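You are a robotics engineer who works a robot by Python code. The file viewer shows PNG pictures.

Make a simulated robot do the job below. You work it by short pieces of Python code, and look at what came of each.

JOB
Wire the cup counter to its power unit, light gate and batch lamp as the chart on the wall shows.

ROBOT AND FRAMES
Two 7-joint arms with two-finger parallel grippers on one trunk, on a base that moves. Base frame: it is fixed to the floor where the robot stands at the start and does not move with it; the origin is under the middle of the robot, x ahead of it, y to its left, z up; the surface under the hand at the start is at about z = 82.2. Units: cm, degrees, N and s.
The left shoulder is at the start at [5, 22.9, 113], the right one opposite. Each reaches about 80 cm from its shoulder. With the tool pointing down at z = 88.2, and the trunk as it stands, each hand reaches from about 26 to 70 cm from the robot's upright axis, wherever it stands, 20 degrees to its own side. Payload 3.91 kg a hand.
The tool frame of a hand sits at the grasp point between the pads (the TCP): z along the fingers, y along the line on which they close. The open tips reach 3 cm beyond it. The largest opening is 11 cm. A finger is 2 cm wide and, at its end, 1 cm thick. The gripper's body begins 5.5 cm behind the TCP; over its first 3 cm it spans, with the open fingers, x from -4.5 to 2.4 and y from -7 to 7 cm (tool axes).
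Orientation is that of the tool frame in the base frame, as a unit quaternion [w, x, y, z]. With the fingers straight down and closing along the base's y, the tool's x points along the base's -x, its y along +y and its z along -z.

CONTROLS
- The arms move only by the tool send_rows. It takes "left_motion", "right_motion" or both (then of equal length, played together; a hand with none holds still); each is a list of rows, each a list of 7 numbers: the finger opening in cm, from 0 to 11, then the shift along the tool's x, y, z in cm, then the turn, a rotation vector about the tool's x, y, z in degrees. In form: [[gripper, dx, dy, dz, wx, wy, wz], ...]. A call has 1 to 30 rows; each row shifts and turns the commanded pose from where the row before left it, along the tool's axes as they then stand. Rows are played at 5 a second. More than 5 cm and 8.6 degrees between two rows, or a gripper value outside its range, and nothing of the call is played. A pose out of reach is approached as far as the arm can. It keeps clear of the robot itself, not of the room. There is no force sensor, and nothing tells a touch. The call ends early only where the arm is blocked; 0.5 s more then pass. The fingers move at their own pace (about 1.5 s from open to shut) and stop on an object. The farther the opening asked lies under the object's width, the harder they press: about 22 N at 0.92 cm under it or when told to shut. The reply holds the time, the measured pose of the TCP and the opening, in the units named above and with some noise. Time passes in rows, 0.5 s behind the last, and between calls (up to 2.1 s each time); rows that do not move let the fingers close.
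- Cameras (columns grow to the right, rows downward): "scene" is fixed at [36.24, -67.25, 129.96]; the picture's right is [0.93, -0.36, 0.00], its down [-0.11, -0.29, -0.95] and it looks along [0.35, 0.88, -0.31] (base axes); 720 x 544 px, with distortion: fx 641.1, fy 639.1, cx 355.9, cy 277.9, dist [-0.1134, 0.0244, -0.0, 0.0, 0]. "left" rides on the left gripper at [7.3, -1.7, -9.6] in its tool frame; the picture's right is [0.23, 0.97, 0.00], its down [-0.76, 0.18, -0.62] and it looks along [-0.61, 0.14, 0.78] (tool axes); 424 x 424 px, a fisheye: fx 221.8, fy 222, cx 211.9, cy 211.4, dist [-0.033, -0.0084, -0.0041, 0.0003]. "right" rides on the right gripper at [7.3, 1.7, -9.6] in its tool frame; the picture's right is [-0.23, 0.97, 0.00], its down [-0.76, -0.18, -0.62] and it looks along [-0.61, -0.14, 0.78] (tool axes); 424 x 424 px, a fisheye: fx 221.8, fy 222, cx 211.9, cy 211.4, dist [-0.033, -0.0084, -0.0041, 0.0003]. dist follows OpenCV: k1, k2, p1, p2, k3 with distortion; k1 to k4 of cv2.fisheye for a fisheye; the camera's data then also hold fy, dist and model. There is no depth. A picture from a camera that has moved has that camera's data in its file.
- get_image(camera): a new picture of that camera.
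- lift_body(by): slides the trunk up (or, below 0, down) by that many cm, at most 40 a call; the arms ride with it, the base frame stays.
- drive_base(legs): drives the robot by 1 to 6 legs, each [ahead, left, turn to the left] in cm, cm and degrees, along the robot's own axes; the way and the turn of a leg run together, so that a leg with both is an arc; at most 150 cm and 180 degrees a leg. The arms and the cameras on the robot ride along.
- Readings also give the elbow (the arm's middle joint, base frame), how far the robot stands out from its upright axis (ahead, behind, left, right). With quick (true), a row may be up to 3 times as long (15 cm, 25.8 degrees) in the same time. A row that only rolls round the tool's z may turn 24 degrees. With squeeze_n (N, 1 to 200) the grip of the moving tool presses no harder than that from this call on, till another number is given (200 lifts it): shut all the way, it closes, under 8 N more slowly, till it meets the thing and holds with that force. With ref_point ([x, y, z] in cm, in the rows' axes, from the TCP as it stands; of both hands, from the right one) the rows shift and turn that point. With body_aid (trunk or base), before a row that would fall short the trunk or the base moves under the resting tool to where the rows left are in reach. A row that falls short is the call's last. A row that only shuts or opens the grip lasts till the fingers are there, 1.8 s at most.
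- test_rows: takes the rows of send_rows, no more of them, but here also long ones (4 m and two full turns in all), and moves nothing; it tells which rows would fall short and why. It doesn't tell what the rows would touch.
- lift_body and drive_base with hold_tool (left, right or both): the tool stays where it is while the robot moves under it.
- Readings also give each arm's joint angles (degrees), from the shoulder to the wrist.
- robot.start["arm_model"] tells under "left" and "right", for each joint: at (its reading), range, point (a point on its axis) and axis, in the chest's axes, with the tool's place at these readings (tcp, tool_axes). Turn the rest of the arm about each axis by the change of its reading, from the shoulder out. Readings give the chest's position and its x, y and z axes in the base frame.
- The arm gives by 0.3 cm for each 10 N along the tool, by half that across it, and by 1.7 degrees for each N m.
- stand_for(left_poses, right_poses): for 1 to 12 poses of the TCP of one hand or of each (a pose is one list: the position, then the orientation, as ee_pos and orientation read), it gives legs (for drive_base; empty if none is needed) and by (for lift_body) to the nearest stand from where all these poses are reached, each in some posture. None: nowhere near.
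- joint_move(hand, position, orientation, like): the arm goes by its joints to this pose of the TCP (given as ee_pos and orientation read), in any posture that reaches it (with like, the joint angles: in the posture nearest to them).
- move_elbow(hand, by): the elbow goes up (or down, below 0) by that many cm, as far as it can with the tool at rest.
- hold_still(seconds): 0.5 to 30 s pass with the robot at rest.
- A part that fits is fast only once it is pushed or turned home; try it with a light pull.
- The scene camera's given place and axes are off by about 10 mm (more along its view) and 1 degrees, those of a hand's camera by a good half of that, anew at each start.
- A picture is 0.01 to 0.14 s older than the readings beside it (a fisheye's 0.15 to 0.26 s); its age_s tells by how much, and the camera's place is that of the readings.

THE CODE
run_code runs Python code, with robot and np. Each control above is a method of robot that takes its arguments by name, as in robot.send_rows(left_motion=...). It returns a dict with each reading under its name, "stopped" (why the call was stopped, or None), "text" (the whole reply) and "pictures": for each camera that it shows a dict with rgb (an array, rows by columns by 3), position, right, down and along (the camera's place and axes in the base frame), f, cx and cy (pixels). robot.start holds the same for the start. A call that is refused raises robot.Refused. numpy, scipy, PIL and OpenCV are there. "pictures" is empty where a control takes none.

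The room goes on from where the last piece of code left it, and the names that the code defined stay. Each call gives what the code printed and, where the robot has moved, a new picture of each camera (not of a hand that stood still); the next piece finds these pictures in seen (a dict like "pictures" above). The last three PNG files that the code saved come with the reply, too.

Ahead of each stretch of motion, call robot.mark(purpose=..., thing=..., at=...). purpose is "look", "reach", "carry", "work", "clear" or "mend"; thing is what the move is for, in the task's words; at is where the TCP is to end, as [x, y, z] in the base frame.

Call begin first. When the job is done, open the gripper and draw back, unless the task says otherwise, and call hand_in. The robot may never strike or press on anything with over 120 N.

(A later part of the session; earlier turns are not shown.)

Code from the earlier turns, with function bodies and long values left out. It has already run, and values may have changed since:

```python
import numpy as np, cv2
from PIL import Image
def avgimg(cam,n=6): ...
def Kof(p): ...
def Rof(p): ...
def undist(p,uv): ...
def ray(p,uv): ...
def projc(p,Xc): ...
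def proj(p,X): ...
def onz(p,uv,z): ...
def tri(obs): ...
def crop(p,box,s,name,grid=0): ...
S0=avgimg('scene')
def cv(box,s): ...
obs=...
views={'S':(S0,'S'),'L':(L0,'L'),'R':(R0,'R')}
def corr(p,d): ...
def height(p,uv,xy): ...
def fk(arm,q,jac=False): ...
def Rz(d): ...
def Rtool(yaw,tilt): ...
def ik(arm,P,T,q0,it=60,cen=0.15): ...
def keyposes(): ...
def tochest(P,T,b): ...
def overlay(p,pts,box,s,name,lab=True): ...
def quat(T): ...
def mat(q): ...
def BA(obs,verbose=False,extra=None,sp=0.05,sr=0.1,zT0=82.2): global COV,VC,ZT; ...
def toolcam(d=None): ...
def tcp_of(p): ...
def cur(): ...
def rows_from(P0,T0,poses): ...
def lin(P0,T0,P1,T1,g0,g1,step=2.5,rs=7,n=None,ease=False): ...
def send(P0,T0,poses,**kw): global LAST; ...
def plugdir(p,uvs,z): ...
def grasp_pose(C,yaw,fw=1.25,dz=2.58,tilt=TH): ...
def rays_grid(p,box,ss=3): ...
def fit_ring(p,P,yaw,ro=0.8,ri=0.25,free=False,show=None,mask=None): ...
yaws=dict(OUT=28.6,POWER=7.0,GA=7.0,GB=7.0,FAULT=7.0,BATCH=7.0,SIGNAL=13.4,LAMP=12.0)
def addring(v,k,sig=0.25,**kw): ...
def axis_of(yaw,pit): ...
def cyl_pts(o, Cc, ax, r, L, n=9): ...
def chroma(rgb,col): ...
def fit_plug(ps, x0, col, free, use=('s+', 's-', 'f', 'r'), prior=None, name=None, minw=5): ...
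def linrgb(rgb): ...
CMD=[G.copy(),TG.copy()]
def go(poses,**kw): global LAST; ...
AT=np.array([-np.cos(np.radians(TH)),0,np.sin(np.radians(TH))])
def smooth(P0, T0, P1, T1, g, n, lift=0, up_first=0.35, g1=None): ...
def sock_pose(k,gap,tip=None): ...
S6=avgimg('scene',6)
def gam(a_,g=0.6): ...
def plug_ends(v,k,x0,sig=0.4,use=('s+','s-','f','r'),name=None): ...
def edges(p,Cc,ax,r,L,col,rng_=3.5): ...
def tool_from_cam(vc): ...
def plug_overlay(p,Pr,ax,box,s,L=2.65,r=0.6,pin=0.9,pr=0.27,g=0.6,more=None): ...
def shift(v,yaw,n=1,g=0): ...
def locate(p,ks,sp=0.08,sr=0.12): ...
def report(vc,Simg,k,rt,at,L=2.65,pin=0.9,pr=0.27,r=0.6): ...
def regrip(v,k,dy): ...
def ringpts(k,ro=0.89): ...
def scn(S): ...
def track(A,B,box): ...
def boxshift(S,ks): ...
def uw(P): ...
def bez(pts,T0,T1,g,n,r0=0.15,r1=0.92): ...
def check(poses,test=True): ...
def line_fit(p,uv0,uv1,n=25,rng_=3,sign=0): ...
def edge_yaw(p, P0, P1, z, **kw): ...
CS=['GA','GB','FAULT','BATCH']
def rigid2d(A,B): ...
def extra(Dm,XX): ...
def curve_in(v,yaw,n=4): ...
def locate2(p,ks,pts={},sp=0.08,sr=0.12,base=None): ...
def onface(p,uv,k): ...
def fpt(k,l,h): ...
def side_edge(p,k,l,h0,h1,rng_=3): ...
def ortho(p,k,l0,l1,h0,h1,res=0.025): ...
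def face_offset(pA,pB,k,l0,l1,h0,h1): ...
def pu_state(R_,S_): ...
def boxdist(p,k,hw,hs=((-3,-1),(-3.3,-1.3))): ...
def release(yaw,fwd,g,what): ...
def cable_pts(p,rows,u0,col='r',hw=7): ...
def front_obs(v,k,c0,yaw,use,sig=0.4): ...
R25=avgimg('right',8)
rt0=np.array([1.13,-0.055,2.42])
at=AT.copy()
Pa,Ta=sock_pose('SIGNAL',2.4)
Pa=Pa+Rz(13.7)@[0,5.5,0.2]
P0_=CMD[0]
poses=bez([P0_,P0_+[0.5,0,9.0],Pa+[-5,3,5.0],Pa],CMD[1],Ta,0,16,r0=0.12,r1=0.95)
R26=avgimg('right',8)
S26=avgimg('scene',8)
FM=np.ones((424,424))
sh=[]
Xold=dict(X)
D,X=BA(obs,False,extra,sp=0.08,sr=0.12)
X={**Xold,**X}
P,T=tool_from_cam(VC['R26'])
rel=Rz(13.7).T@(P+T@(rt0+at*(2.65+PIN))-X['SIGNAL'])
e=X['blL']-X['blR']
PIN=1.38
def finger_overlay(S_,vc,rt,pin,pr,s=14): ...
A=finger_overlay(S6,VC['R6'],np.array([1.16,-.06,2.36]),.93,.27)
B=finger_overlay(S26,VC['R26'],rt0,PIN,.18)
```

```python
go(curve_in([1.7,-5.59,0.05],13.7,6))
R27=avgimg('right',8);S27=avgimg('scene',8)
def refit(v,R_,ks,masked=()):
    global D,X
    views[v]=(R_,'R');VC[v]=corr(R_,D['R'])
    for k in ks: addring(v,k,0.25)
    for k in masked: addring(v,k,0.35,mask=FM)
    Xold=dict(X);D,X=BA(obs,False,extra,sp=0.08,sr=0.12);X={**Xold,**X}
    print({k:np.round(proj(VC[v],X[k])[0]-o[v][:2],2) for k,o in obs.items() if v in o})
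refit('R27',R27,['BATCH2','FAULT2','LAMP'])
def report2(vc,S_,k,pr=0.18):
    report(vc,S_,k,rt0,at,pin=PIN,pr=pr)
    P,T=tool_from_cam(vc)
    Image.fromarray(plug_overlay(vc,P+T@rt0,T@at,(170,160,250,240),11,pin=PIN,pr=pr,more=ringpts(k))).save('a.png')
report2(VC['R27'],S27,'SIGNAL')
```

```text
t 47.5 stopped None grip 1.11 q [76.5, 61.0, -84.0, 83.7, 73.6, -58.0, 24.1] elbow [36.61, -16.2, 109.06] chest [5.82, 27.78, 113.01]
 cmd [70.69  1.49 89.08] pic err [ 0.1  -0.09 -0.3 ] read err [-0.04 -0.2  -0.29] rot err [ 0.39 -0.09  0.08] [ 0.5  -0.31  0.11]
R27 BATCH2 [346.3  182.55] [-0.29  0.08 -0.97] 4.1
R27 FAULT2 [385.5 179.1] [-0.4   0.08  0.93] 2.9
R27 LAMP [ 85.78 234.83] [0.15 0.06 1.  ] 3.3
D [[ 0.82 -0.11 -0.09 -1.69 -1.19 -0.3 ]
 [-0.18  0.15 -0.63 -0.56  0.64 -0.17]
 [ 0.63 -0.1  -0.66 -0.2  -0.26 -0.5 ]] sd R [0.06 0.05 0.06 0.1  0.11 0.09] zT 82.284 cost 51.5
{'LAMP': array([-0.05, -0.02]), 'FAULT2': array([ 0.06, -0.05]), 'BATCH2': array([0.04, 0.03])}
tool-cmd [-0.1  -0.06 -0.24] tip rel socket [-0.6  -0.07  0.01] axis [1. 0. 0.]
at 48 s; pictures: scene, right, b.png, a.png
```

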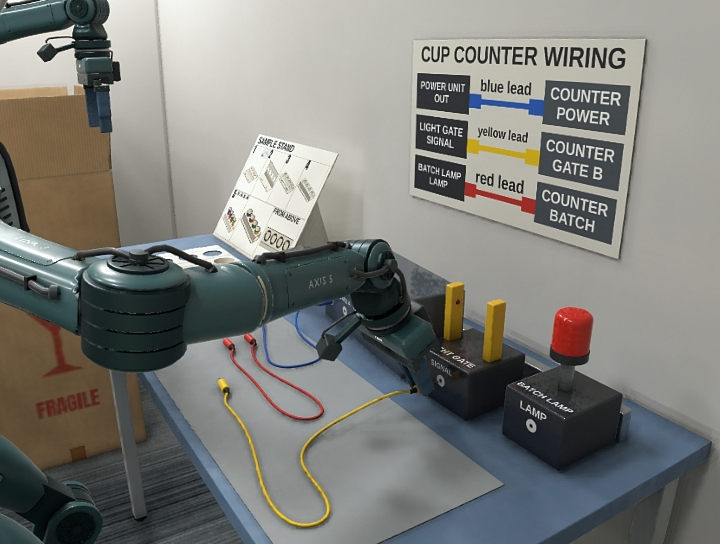

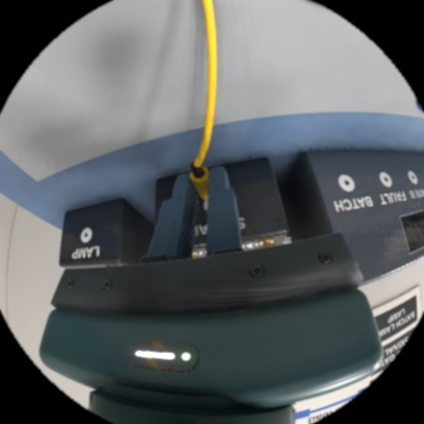

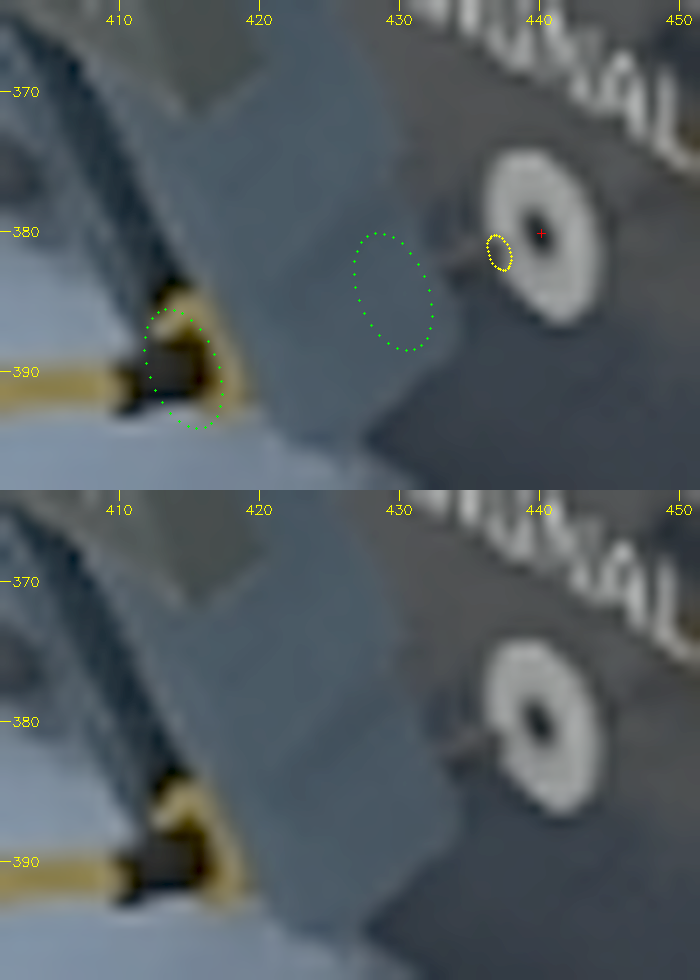

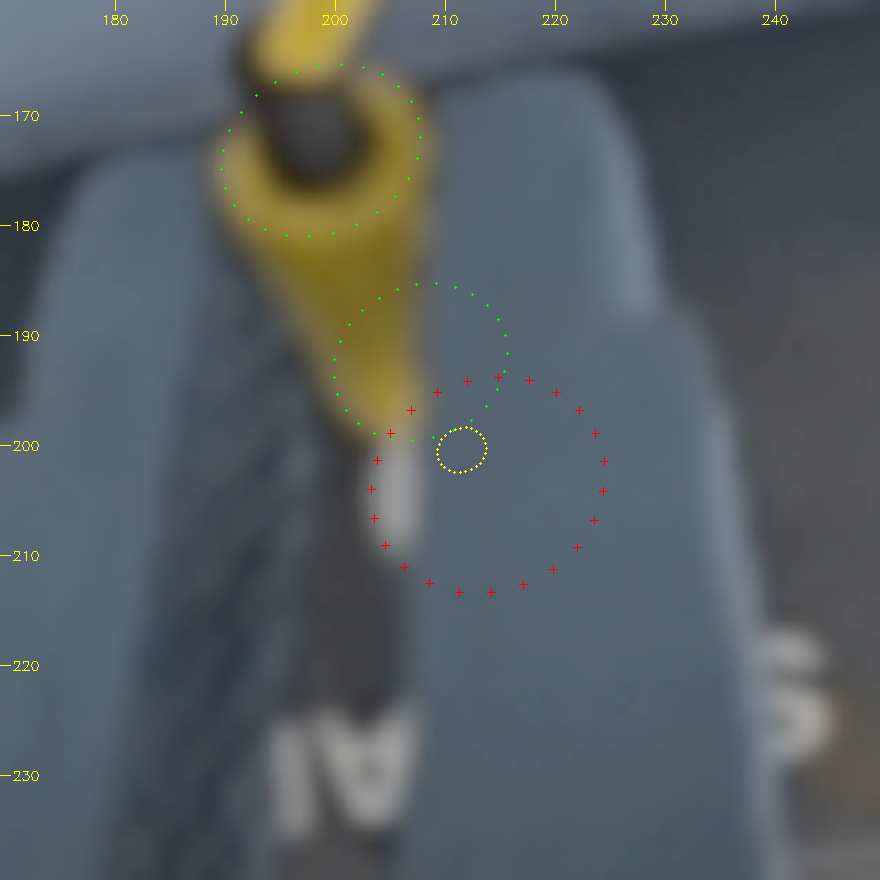

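```python
def push(yaw,lat,dz,first,total,step=0.3):
    p1=CMD[0]+Rz(yaw)@[first,lat,dz];n=int(np.ceil((total-first)/step))
    return [(0,p1,CMD[1])]+[(0,p1+Rz(yaw)@[(total-first)*i/n,0,0],CMD[1]) for i in range(1,n+1)]
robot.mark(purpose='work',thing='push the yellow plug into the light gate SIGNAL socket',at=(CMD[0]+Rz(13.5)@[2.1,.05,0]).round(1).tolist())
go(push(13.4,0.06,-0.02,0.3,1.9))
R28=avgimg('right',8);S28=avgimg('scene',8)
v28=locate2(R28,['BATCH2','FAULT2','LAMP'],sp=0.12,sr=0.15)
report2(v28,S28,'SIGNAL')
print('box shift px',track(S27,S28,(460,408,478,426)),track(S27,S28,(482,296,510,312)))
```

```text
t 49.2 stopped None grip 1.11 q [76.8, 57.5, -83.5, 78.5, 74.9, -58.9, 21.6] elbow [37.66, -14.62, 109.07] chest [5.62, 27.94, 113.04]
 cmd [72.53  1.99 89.06] pic err [-0.31 -0.18 -0.23] read err [-0.37 -0.19 -0.2 ] rot err [0.22 0.67 0.16] [0.3  0.48 0.09]
view offset [ 0.03 -0.01 -0.06  0.02 -0.02  0.08] res [ 0.32  0.2  -0.24 -0.09 -0.14 -0.17]
tool-cmd [-0.37 -0.16 -0.21] tip rel socket [ 0.98 -0.05 -0.04] axis [ 1.    0.   -0.01]
box shift px [-0.51  0.21  1.04] [-0. -0.  1.]
at 49 s; pictures: scene, right, b.png, a.png
```

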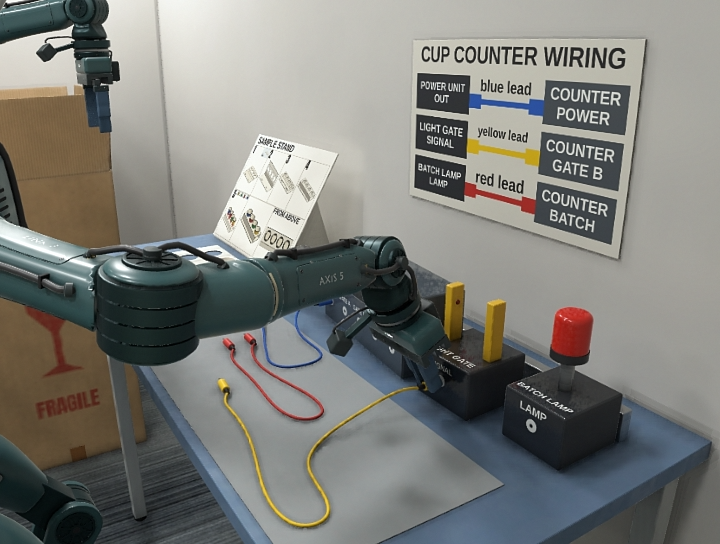

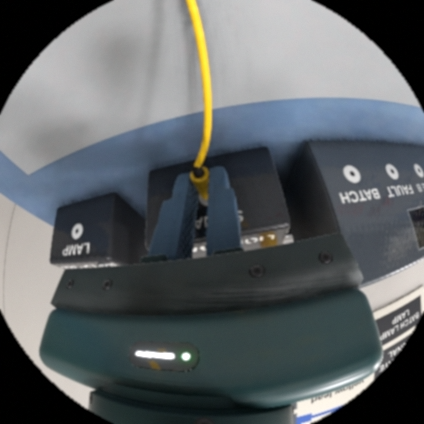

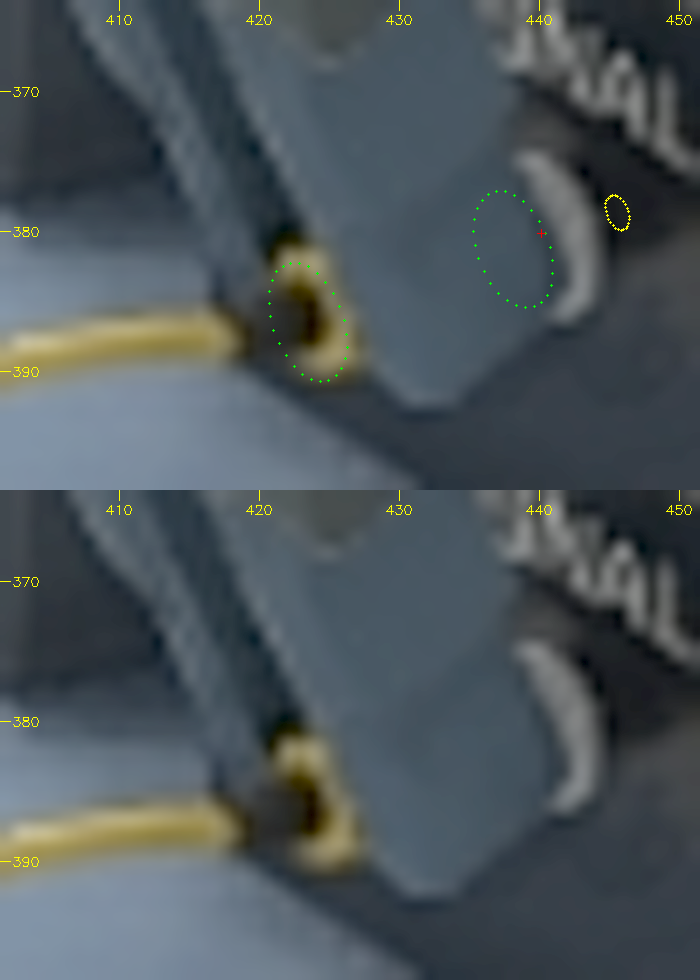

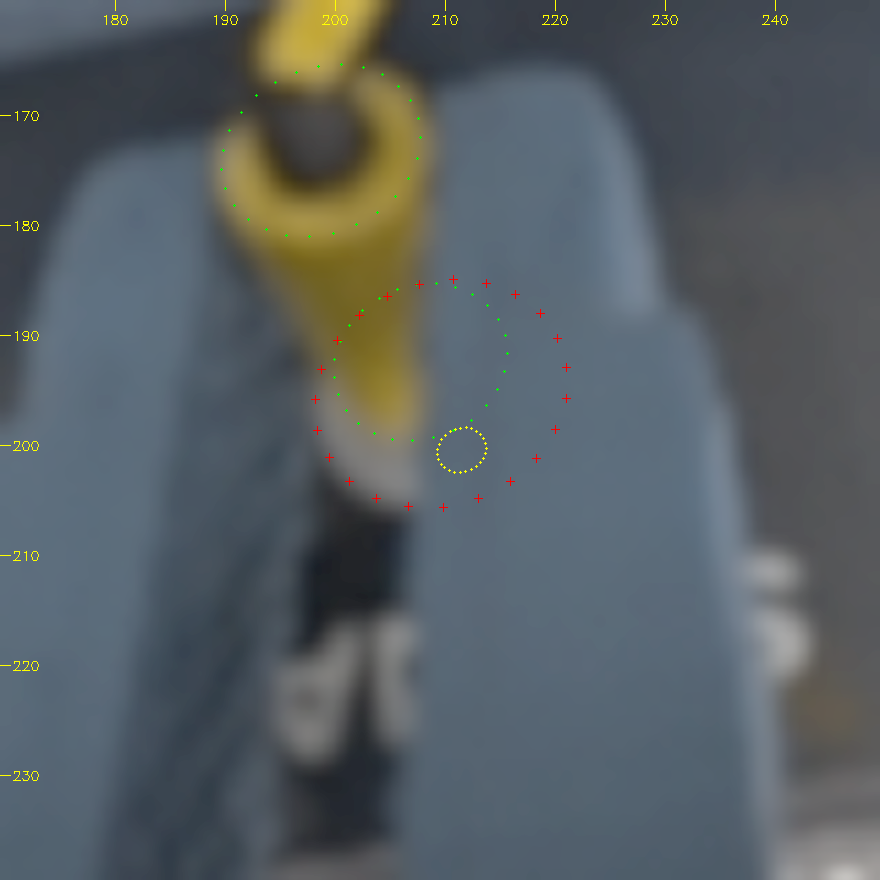

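```python
go(shift([0.85,0,0],13.4,3))
R29=avgimg('right',8);S29=avgimg('scene',8)
v29=locate2(R29,['BATCH2','FAULT2','LAMP'],sp=0.12,sr=0.15)
report2(v29,S29,'SIGNAL')
print('box shift px',track(S27,S29,(482,296,510,312)),'plug in grip',track(R27,R29,(192,168,206,183)))
```

```text
t 50.2 stopped None grip 1.12 q [76.9, 56.1, -83.3, 76.4, 75.2, -59.4, 20.8] elbow [38.14, -14.15, 109.07] chest [5.61, 27.79, 112.98]
 cmd [73.35  2.19 89.06] pic err [-0.65 -0.27 -0.17] read err [-0.67 -0.29 -0.21] rot err [0.06 0.89 0.04] [ 0.17  0.82 -0.05]
view offset [ 0.06 -0.05 -0.01  0.05  0.05  0.11] res [-0.02  0.17  0.13 -0.04  0.03 -0.26]
tool-cmd [-0.69 -0.2  -0.21] tip rel socket [ 1.49 -0.02 -0.06] axis [ 1.    0.   -0.02]
box shift px [ 0.25 -0.04  1.  ] plug in grip [-0.07 -0.15  0.91]
at 50 s; pictures: scene, right, b.png, a.png
```

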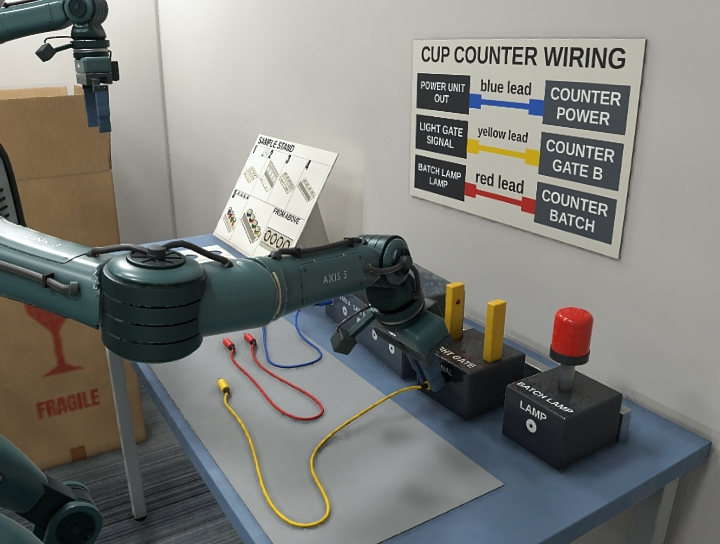

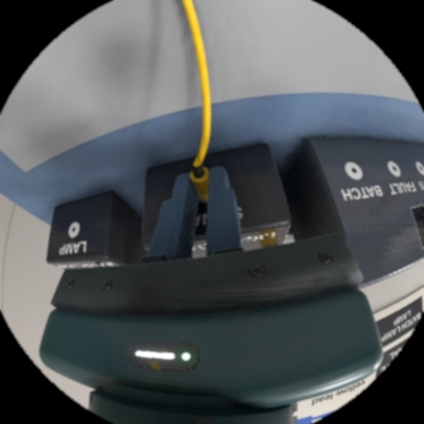

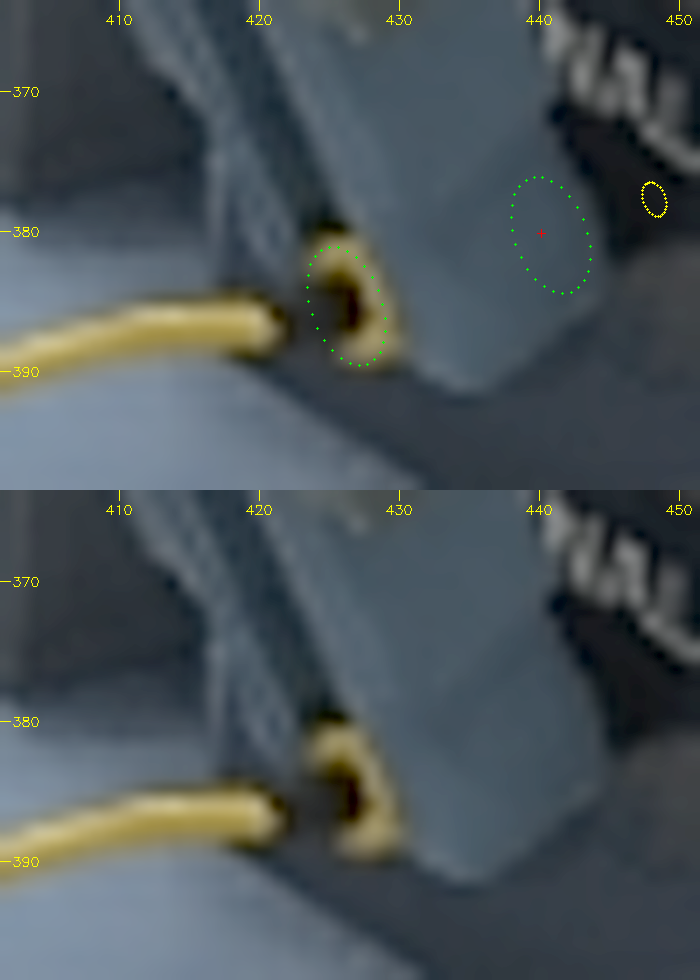

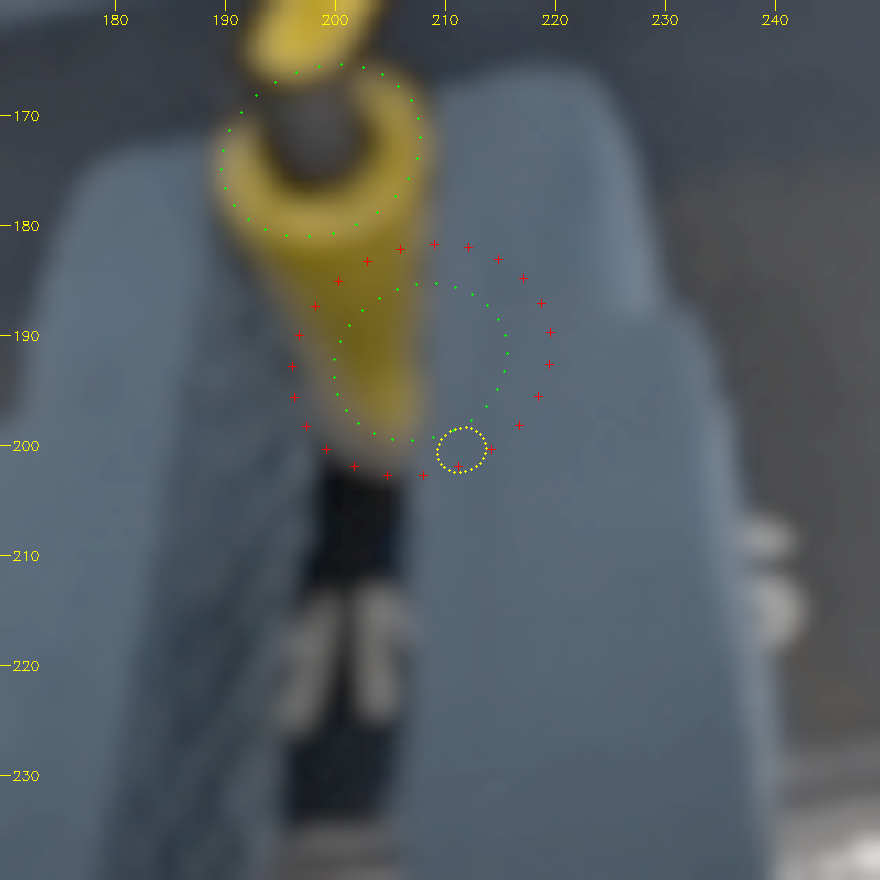

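```python
robot.mark(purpose='work',thing='light pull on the yellow plug in SIGNAL',at=(CMD[0]+Rz(13.4)@[-.75,0,0]).round(1).tolist())
go(shift([-0.76,0,0],13.4,3))
R30=avgimg('right',8);S30=avgimg('scene',8)
v30=locate2(R30,['BATCH2','FAULT2','LAMP'],sp=0.12,sr=0.15)
report2(v30,S30,'SIGNAL')
print('box shift px',track(S27,S30,(482,296,510,312)),'plug in grip',track(R27,R30,(192,168,206,183)),'label',track(R29,R30,(194,208,206,228)),'y1 moved',track(S0,S30,(214,374,234,396)))
```

```text
t 51.0 stopped None grip 1.11 q [76.6, 57.0, -83.2, 77.9, 74.3, -58.7, 21.8] elbow [37.84, -14.6, 108.84] chest [5.75, 27.91, 113.0]
 cmd [72.62  2.01 89.06] pic err [ 0.03  0.1  -0.36] read err [ 0.02 -0.11 -0.25] rot err [ 0.22  0.24 -0.1 ] [ 0.25  0.13 -0.06]
view offset [-0.1   0.1   0.01 -0.04 -0.02  0.02] res [-0.38  0.32  0.38 -0.23 -0.03 -0.03]
tool-cmd [ 0.09 -0.01 -0.28] tip rel socket [ 1.57 -0.04 -0.08] axis [ 1. -0. -0.]
box shift px [ 0.51 -0.09  1.  ] plug in grip [-0.04 -0.21  0.93] label [0.01 0.28 1.01] y1 moved [-0.1  -0.04  0.95]
at 51 s; pictures: scene, b.png, a.png
```

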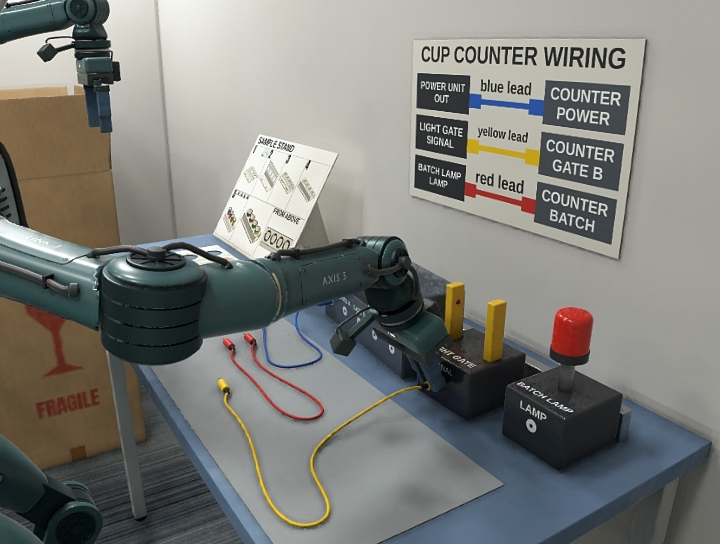

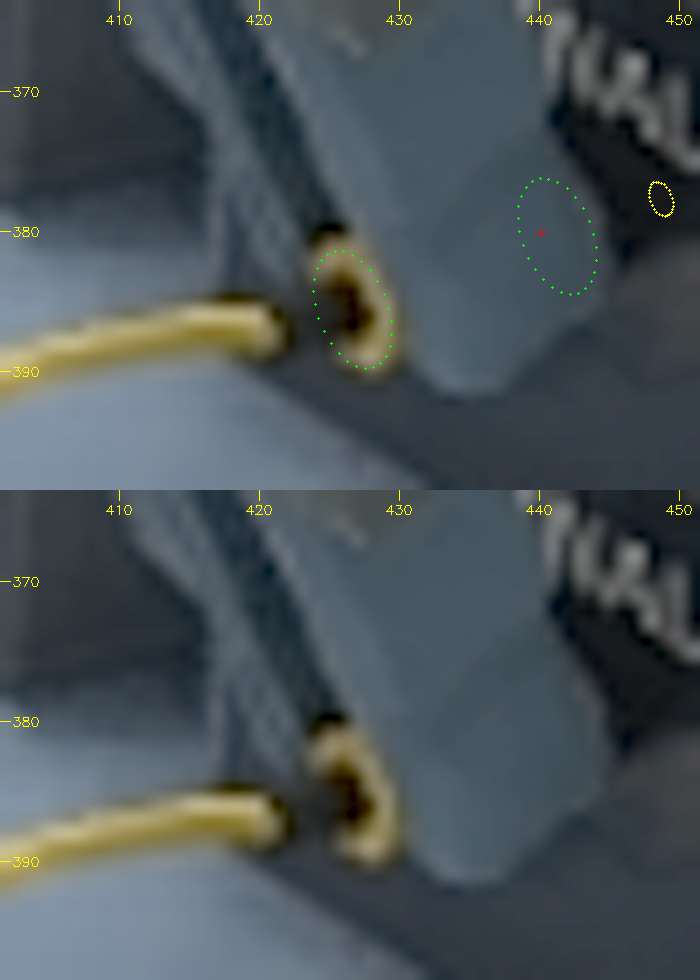

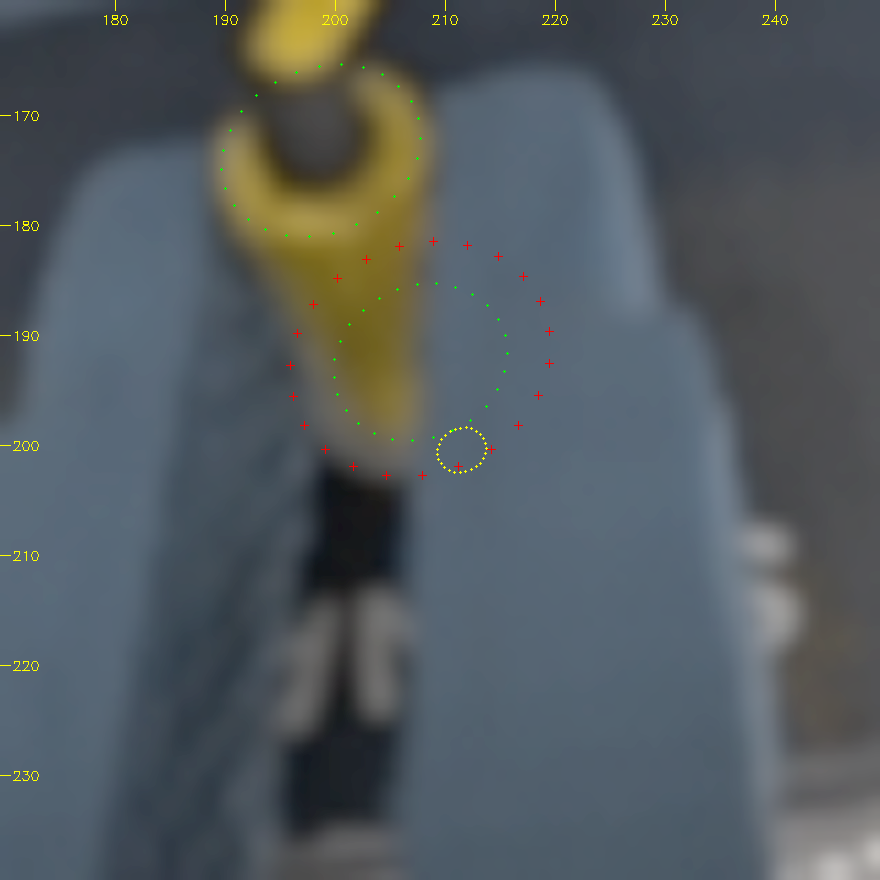

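```python
Cy1=X['y1f']-axis_of(96.1,0)*1.33
G,TG=grasp_pose(Cy1,96.1,fw=1.4,dz=2.67);G=G-[0.07,0.1,-0.2]
pre=G-TG[:,2]*2.6
poses1,up=release(13.4,0.12,2.6,'yellow plug in SIGNAL')
poses2=bez([up,up-CMD[1][:,2]*5.5,pre+[2,-3,5.5],pre],CMD[1],TG,2.6,16,r0=0.08,r1=0.92)
check(poses1+poses2)
go(poses1)
robot.mark(purpose='reach',thing='other yellow lead plug',at=G.round(1).tolist())
go(poses2)
R31=avgimg('right',8);S31=avgimg('scene',8)
v31=locate2(R31,['GB2','FAULT2'])
x,e=fit_plug([v31],[*Cy1[:2],82.7,96.1,0,.62,2.68],'y',[0,1,3],use=('f','s-','s+'),minw=2,name='a.png');print(x,e,Cy1,tool_from_cam(v31)[0]-CMD[0])
Image.fromarray(gam(crop(S31,(400,355,460,400),14,None,10),.7)).save('b.png')
```

```text
max step 2.38 max turn 6.88 n 20
low corner [[73.2, 2.2, 85.9], [73.2, 2.2, 85.9], [73.2, 2.2, 85.9], [72.4, 2.0, 87.5], [71.7, 2.0, 88.4], [70.7, 2.2, 89.0], [69.4, 2.7, 89.6], [67.8, 3.4, 89.9], [66.0, 4.2, 90.2], [64.0, 5.2, 90.3], [61.9, 6.2, 90.2], [59.8, 7.3, 90.0], [57.6, 8.5, 89.8], [55.6, 9.6, 89.3], [53.6, 10.8, 88.8], [51.8, 11.9, 88.2], [50.2, 12.9, 87.5], [48.9, 13.8, 86.7], [47.9, 14.6, 85.7], [47.3, 15.2, 84.8]]
every row is in reach
t 52.2 stopped None grip 2.6 q [77.8, 58.6, -82.4, 80.7, 74.4, -60.8, 22.6] elbow [37.5, -14.74, 109.72] chest [5.72, 27.92, 113.0]
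 cmd [71.94  1.85 90.66] pic err [ 0.01  0.04 -0.27] read err [ 0.05 -0.02 -0.18] rot err [ 0.24  0.2  -0.07] [ 0.25  0.13 -0.06]
t 55.8 stopped None grip 2.6 q [70.6, 69.8, -84.1, 119.8, 95.0, -60.4, -39.9] elbow [32.52, -19.23, 108.65] chest [5.7, 27.9, 112.81]
 cmd [47.39 14.77 87.88] pic err [ 0.01  0.24 -0.22] read err [ 0.14  0.05 -0.16] rot err [ 0.16 -0.36  0.15] [ 0.37 -0.45  0.04]
view offset [-0.07  0.02 -0.09 -0.04 -0.14 -0.01] res [ 0.09  0.08 -0.66  0.06]
[47.25 17.44 82.7  95.38  0.    0.62  2.68] 0.22221027547057481 [47.18 17.44 82.69] [ 0.11  0.16 -0.16]
at 56 s; pictures: scene, right, a.png, b.png
```

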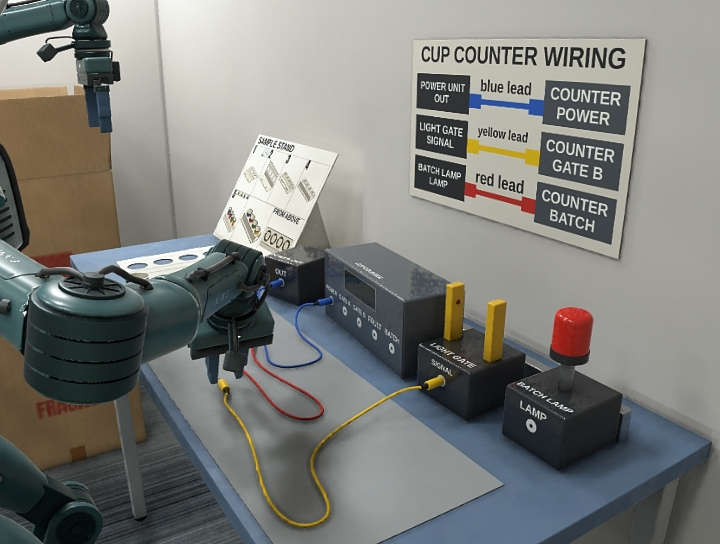

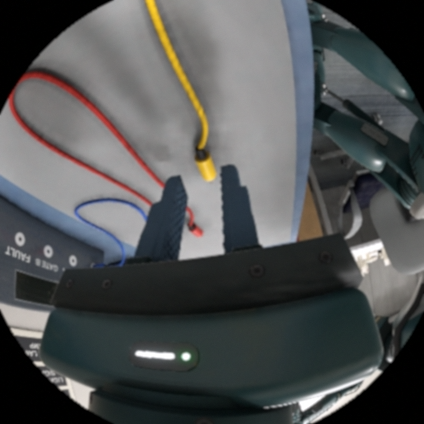

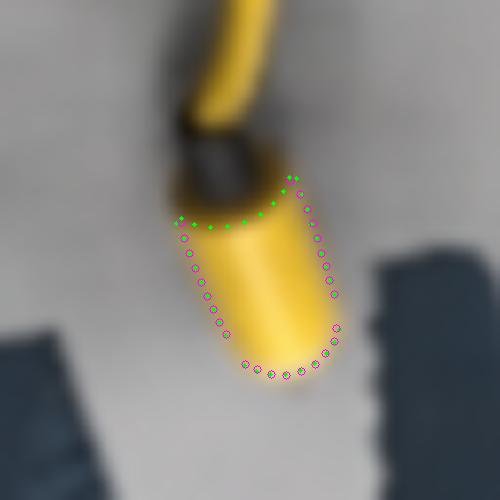

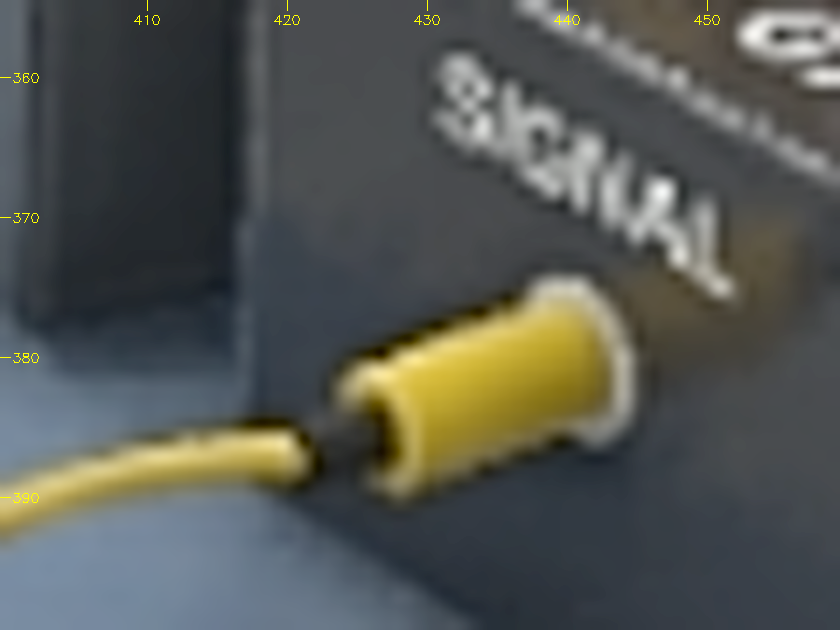

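```python
G,TG=grasp_pose(x[:3],95.9,fw=1.42,dz=2.67);Gc=G+Rz(95.9)@[0,0.05,0]-np.array([0.11,0.16,-0.19])
go(lin(CMD[0],CMD[1],Gc,TG,2.6,2.6,n=3,ease=True)+[(0,Gc,TG)])
R32=avgimg('right',8)
Image.fromarray(np.hstack([gam(crop(q,(175,150,235,215),10,None,10),.7) for q in (R32,R25)])).save('a.png')
v32=locate2(R32,['GB2','FAULT2']);print(tool_from_cam(v32)[0],track(R25,R32,(190,166,208,202)))
```

```text
t 57.4 stopped None grip 1.12 q [68.3, 67.3, -86.5, 118.6, 91.1, -56.8, -38.0] elbow [33.53, -18.49, 108.09] chest [5.73, 27.82, 113.33]
 cmd [47.24 15.87 85.56] pic err [-0.09  0.24 -0.25] read err [ 0.06  0.07 -0.35] rot err [ 0.28 -0.26 -0.22] [ 0.43 -0.22 -0.38]
view offset [-0.06 -0.   -0.08 -0.02 -0.13  0.02] res [-0.17 -0.04 -0.35  0.09]
[47.24 16.02 85.33] [-0.14 -0.11  1.09]
at 57 s; pictures: scene, right, a.png
```

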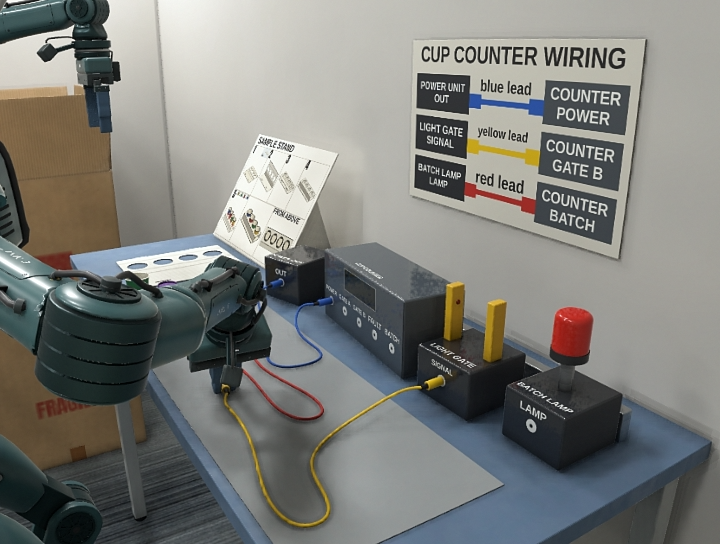

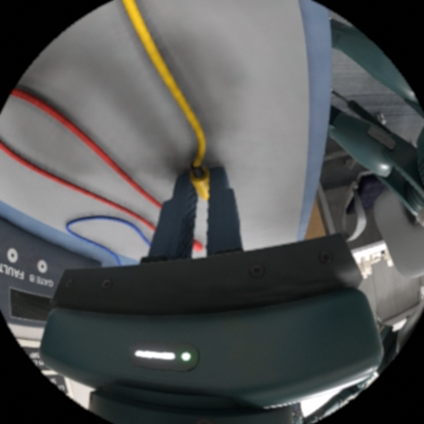

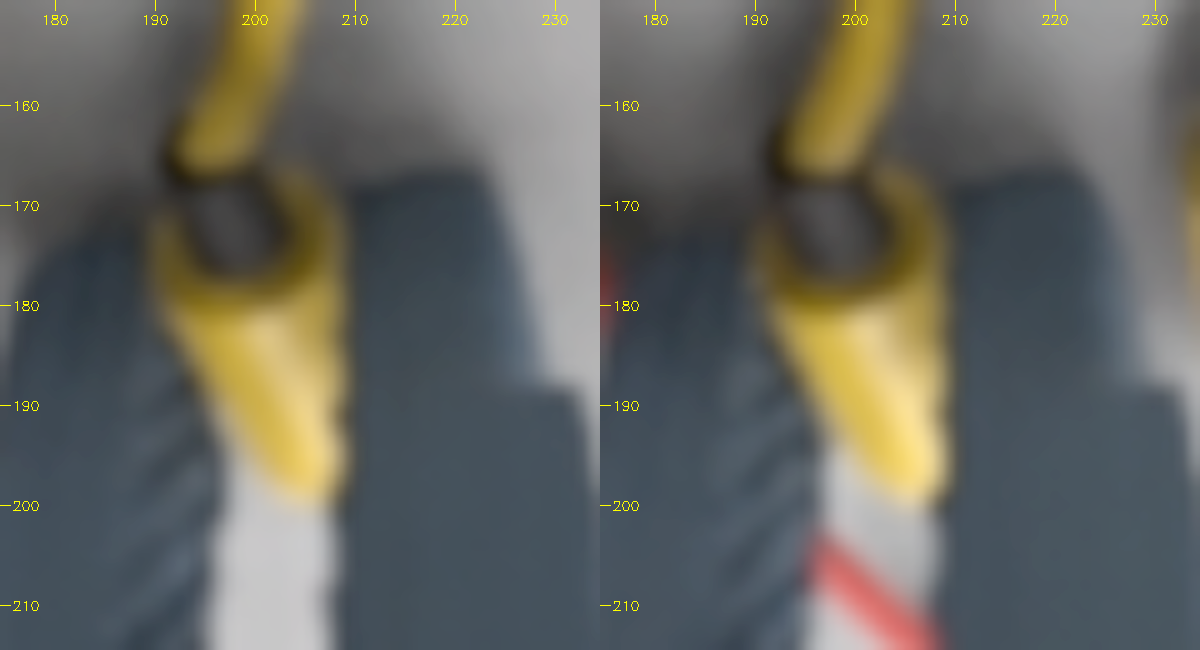

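```python
rt0=np.array([1.16,-0.06,2.36]);tip_t=rt0+at*(2.65+PIN)
d=X['GA2']-X['BATCH2'];yc=np.degrees(np.arctan2(d[1],d[0]))-90;print(yc)
for k in CS: yaws[k+'2']=yc
Pa,Ta=sock_pose('GB2',0.65);Pa=Pa-np.array([0.05,0.05,-0.18])
P0_=CMD[0]
poses=bez([P0_,P0_+[0.3,0,11.0],Pa+Rz(yc)@[-7,0,7.0],Pa+Rz(yc)@[-3,0,0],Pa],CMD[1],Ta,0,19,r0=0.1,r1=0.85)
check(poses)
robot.mark(purpose='carry',thing='yellow lead plug to the counter GATE B socket',at=Pa.round(1).tolist())
go(poses)
R33=avgimg('right',8);S33=avgimg('scene',8)
refit('R33',R33,['BATCH2','FAULT2','GA2'])
report2(VC['R33'],S33,'GB2')
print('plug in grip',track(R27,R33,(192,168,206,183)))
```

```text
6.531294881886367
max step 2.15 max turn 7.04 n 19
low corner [[47.4, 16.5, 84.6], [48.0, 16.8, 86.3], [48.9, 17.4, 87.7], [50.0, 18.0, 88.8], [51.3, 18.7, 89.6], [52.6, 19.5, 90.1], [54.1, 20.3, 90.4], [55.5, 21.1, 90.4], [57.0, 21.8, 90.3], [58.4, 22.5, 90.0], [59.8, 23.1, 89.6], [61.0, 23.6, 89.0], [62.2, 24.0, 88.4], [63.3, 24.3, 87.8], [64.2, 24.6, 87.2], [65.1, 24.8, 86.7], [65.9, 24.9, 86.3], [66.6, 25.0, 86.0], [67.2, 25.1, 85.9]]
every row is in reach
t 61.6 stopped None grip 1.12 q [77.8, 32.0, -85.1, 87.0, 55.7, -74.6, 63.6] elbow [44.3, -2.37, 107.62] chest [5.83, 27.79, 112.92]
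 cmd [66.77 25.05 88.98] pic err [ 0.16 -0.18 -0.04] read err [-0.1  -0.06 -0.03] rot err [ 0.25 -0.13 -0.13] [ 0.23 -0.09 -0.11]
R33 BATCH2 [103.68 222.84] [0.01 0.01 0.95] 2.9
R33 FAULT2 [152.19 213.32] [-0.08  0.01  1.06] 9.3
R33 GA2 [280.77 189.74] [-0.13  0.    1.03] 4.1
D [[ 0.84 -0.13 -0.1  -1.7  -1.19 -0.29]
 [-0.19  0.15 -0.64 -0.57  0.64 -0.16]
 [ 0.64 -0.1  -0.69 -0.2  -0.28 -0.49]] sd R [0.06 0.05 0.06 0.1  0.11 0.08] zT 82.293 cost 53.0
{'GA2': array([0.05, 0.  ]), 'FAULT2': array([ 0.1 , -0.06]), 'BATCH2': array([-0.16,  0.05])}
tool-cmd [ 0.09 -0.11 -0.01] tip rel socket [-0.61 -0.13  0.17] axis [ 1. -0.  0.]
plug in grip [-0.3   0.27  1.27]
at 62 s; pictures: scene, right, b.png, a.png
```

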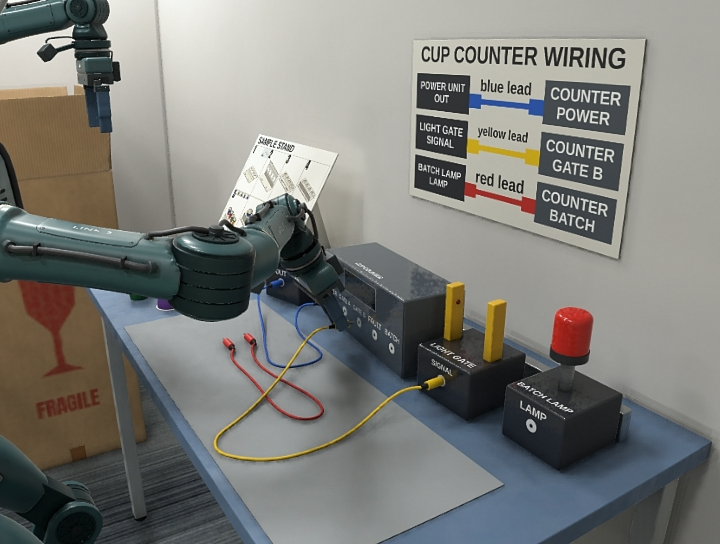

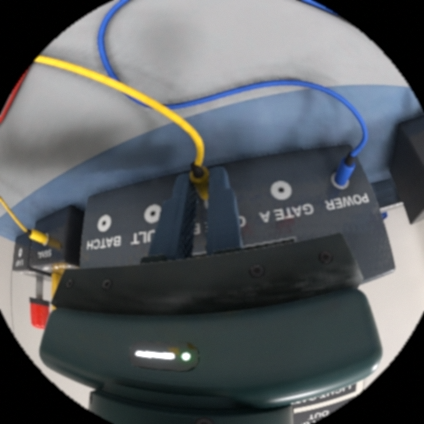

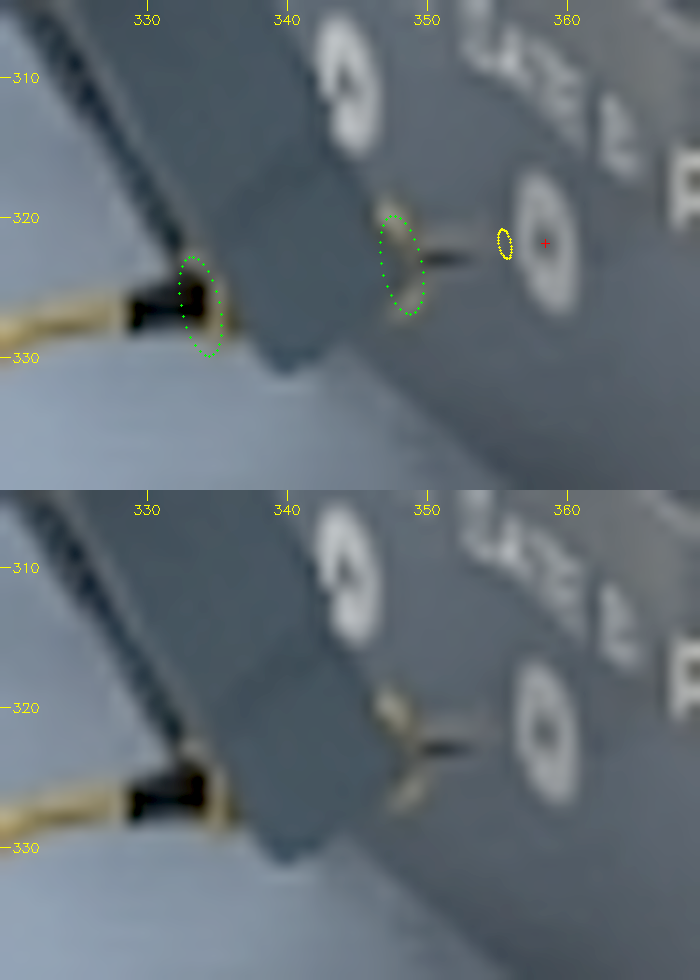

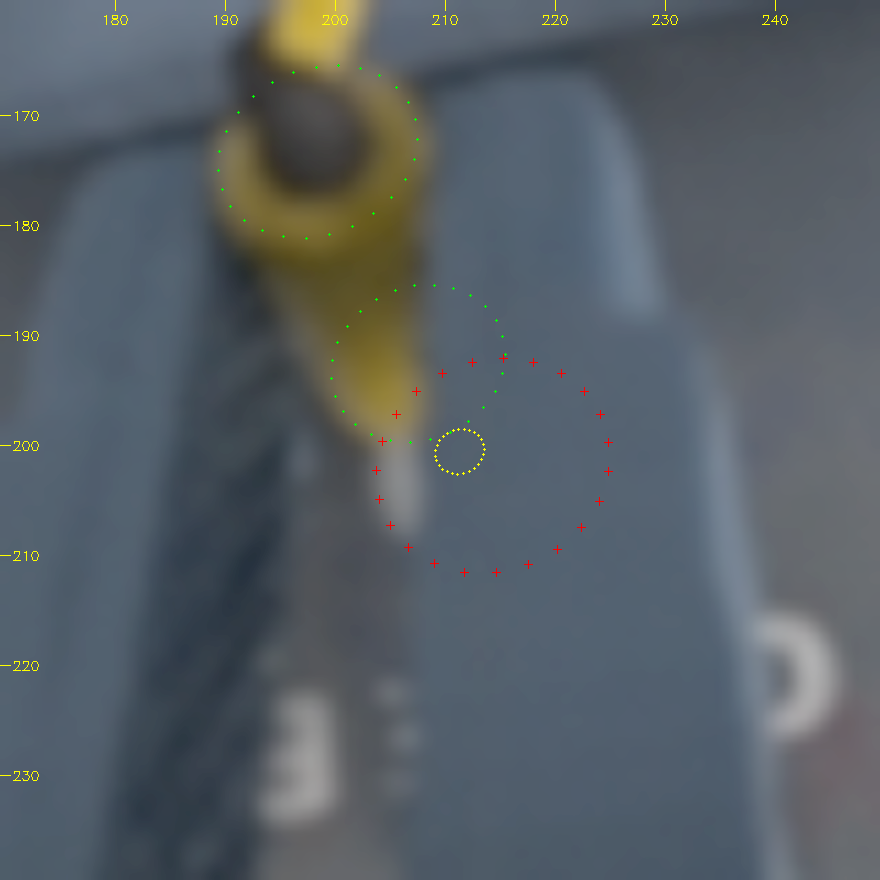

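```python
go(shift([0.38,0.10,-0.2],yc,2))
R34=avgimg('right',8);S34=avgimg('scene',8)
v34=locate2(R34,['BATCH2','FAULT2','GA2'],sp=0.1)
report2(v34,S34,'GB2')
```

```text
t 62.4 stopped None grip 1.12 q [77.6, 31.4, -85.2, 86.0, 55.6, -74.2, 63.3] elbow [44.64, -2.26, 107.07] chest [5.82, 27.79, 112.92]
 cmd [67.13 25.19 88.78] pic err [ 0.   -0.   -0.12] read err [0.07 0.13 0.06] rot err [ 0.27  0.   -0.11] [ 0.24 -0.22 -0.11]
view offset [-0.01  0.09  0.04 -0.05  0.   -0.03] res [ 0.14  0.38 -0.04 -0.24 -0.09  0.06]
tool-cmd [ 0.08 -0.03 -0.05] tip rel socket [-0.24  0.06 -0.07] axis [ 1. -0.  0.]
at 62 s; pictures: scene, b.png, a.png
```

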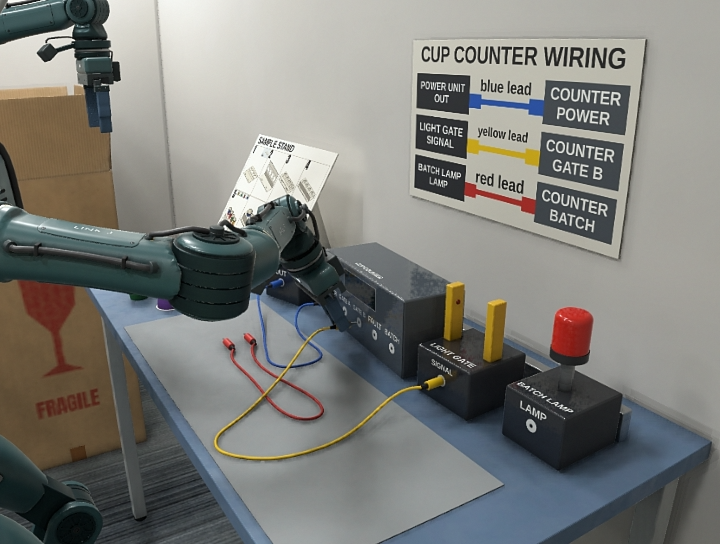

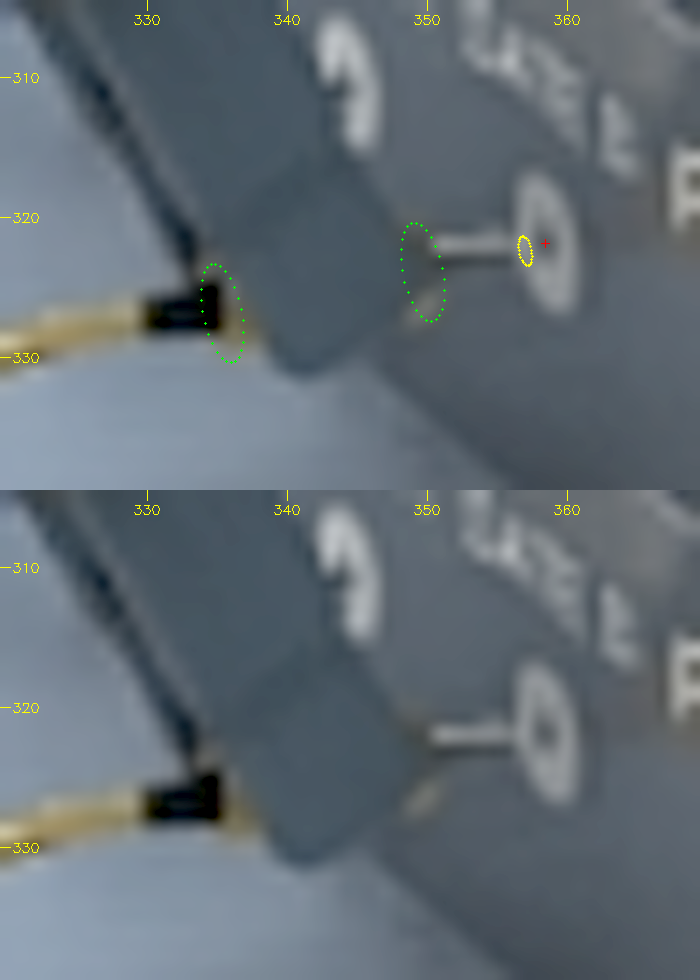

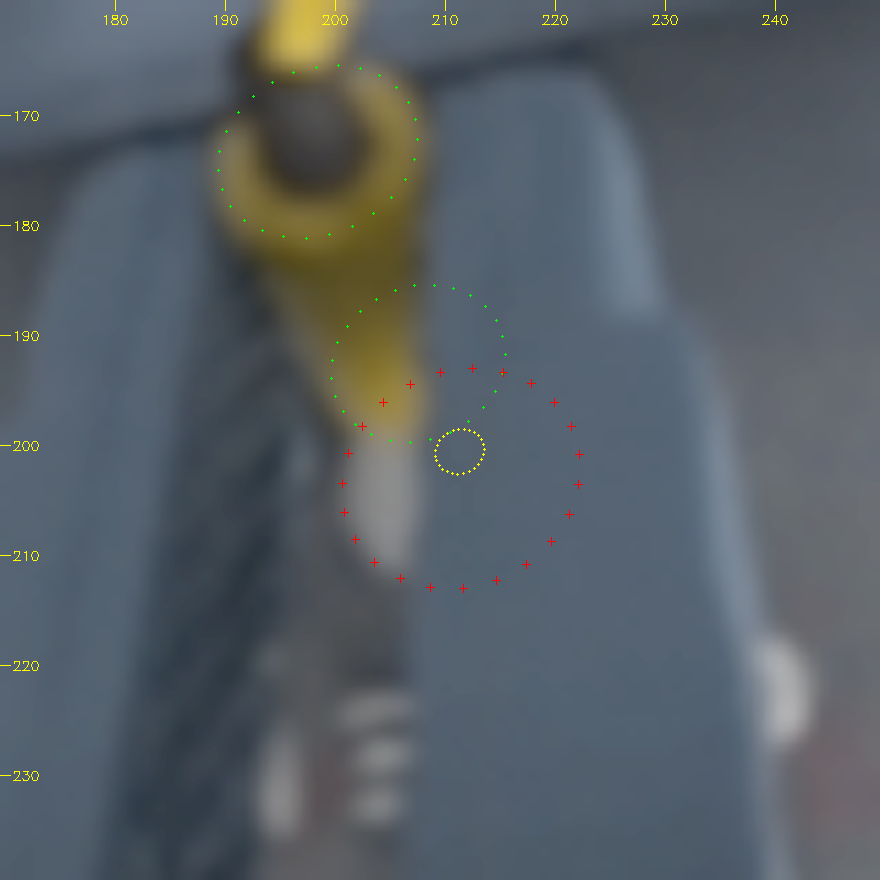

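```python
robot.mark(purpose='work',thing='push the yellow plug into the counter GATE B socket',at=(CMD[0]+Rz(yc)@[1.7,-.05,0]).round(1).tolist())
go(push(yc,-0.06,0.02,0.12,1.45))
R35=avgimg('right',8);S35=avgimg('scene',8)
v35=locate2(R35,['BATCH2','FAULT2','GA2'],sp=0.12,sr=0.15)
report2(v35,S35,'GB2')
boxshift(S35,['FAULT2','BATCH2']);print('plug in grip',track(R33,R35,(192,168,206,183)))
```

```text
t 64.0 stopped None grip 1.12 q [79.1, 30.0, -86.3, 82.1, 57.7, -73.0, 61.3] elbow [44.88, -1.6, 107.63] chest [5.68, 27.84, 112.7]
 cmd [68.58 25.3  88.8 ] pic err [-0.18 -0.04  0.04] read err [-0.17 -0.05 -0.06] rot err [ 0.07  0.36 -0.15] [-0.01  0.24 -0.16]
view offset [-0.05 -0.04  0.09  0.03 -0.01  0.05] res [ 0.19 -0.04 -0.09 -0.21 -0.1   0.17]
tool-cmd [-0.12 -0.09 -0.05] tip rel socket [ 0.98 -0.05 -0.09] axis [ 1.   -0.   -0.01]
   FAULT2 [0.03 0.03]   BATCH2 [ 0.   -0.03]
plug in grip [-0.14 -0.09  0.98]
at 64 s; pictures: scene, right, b.png, a.png
```

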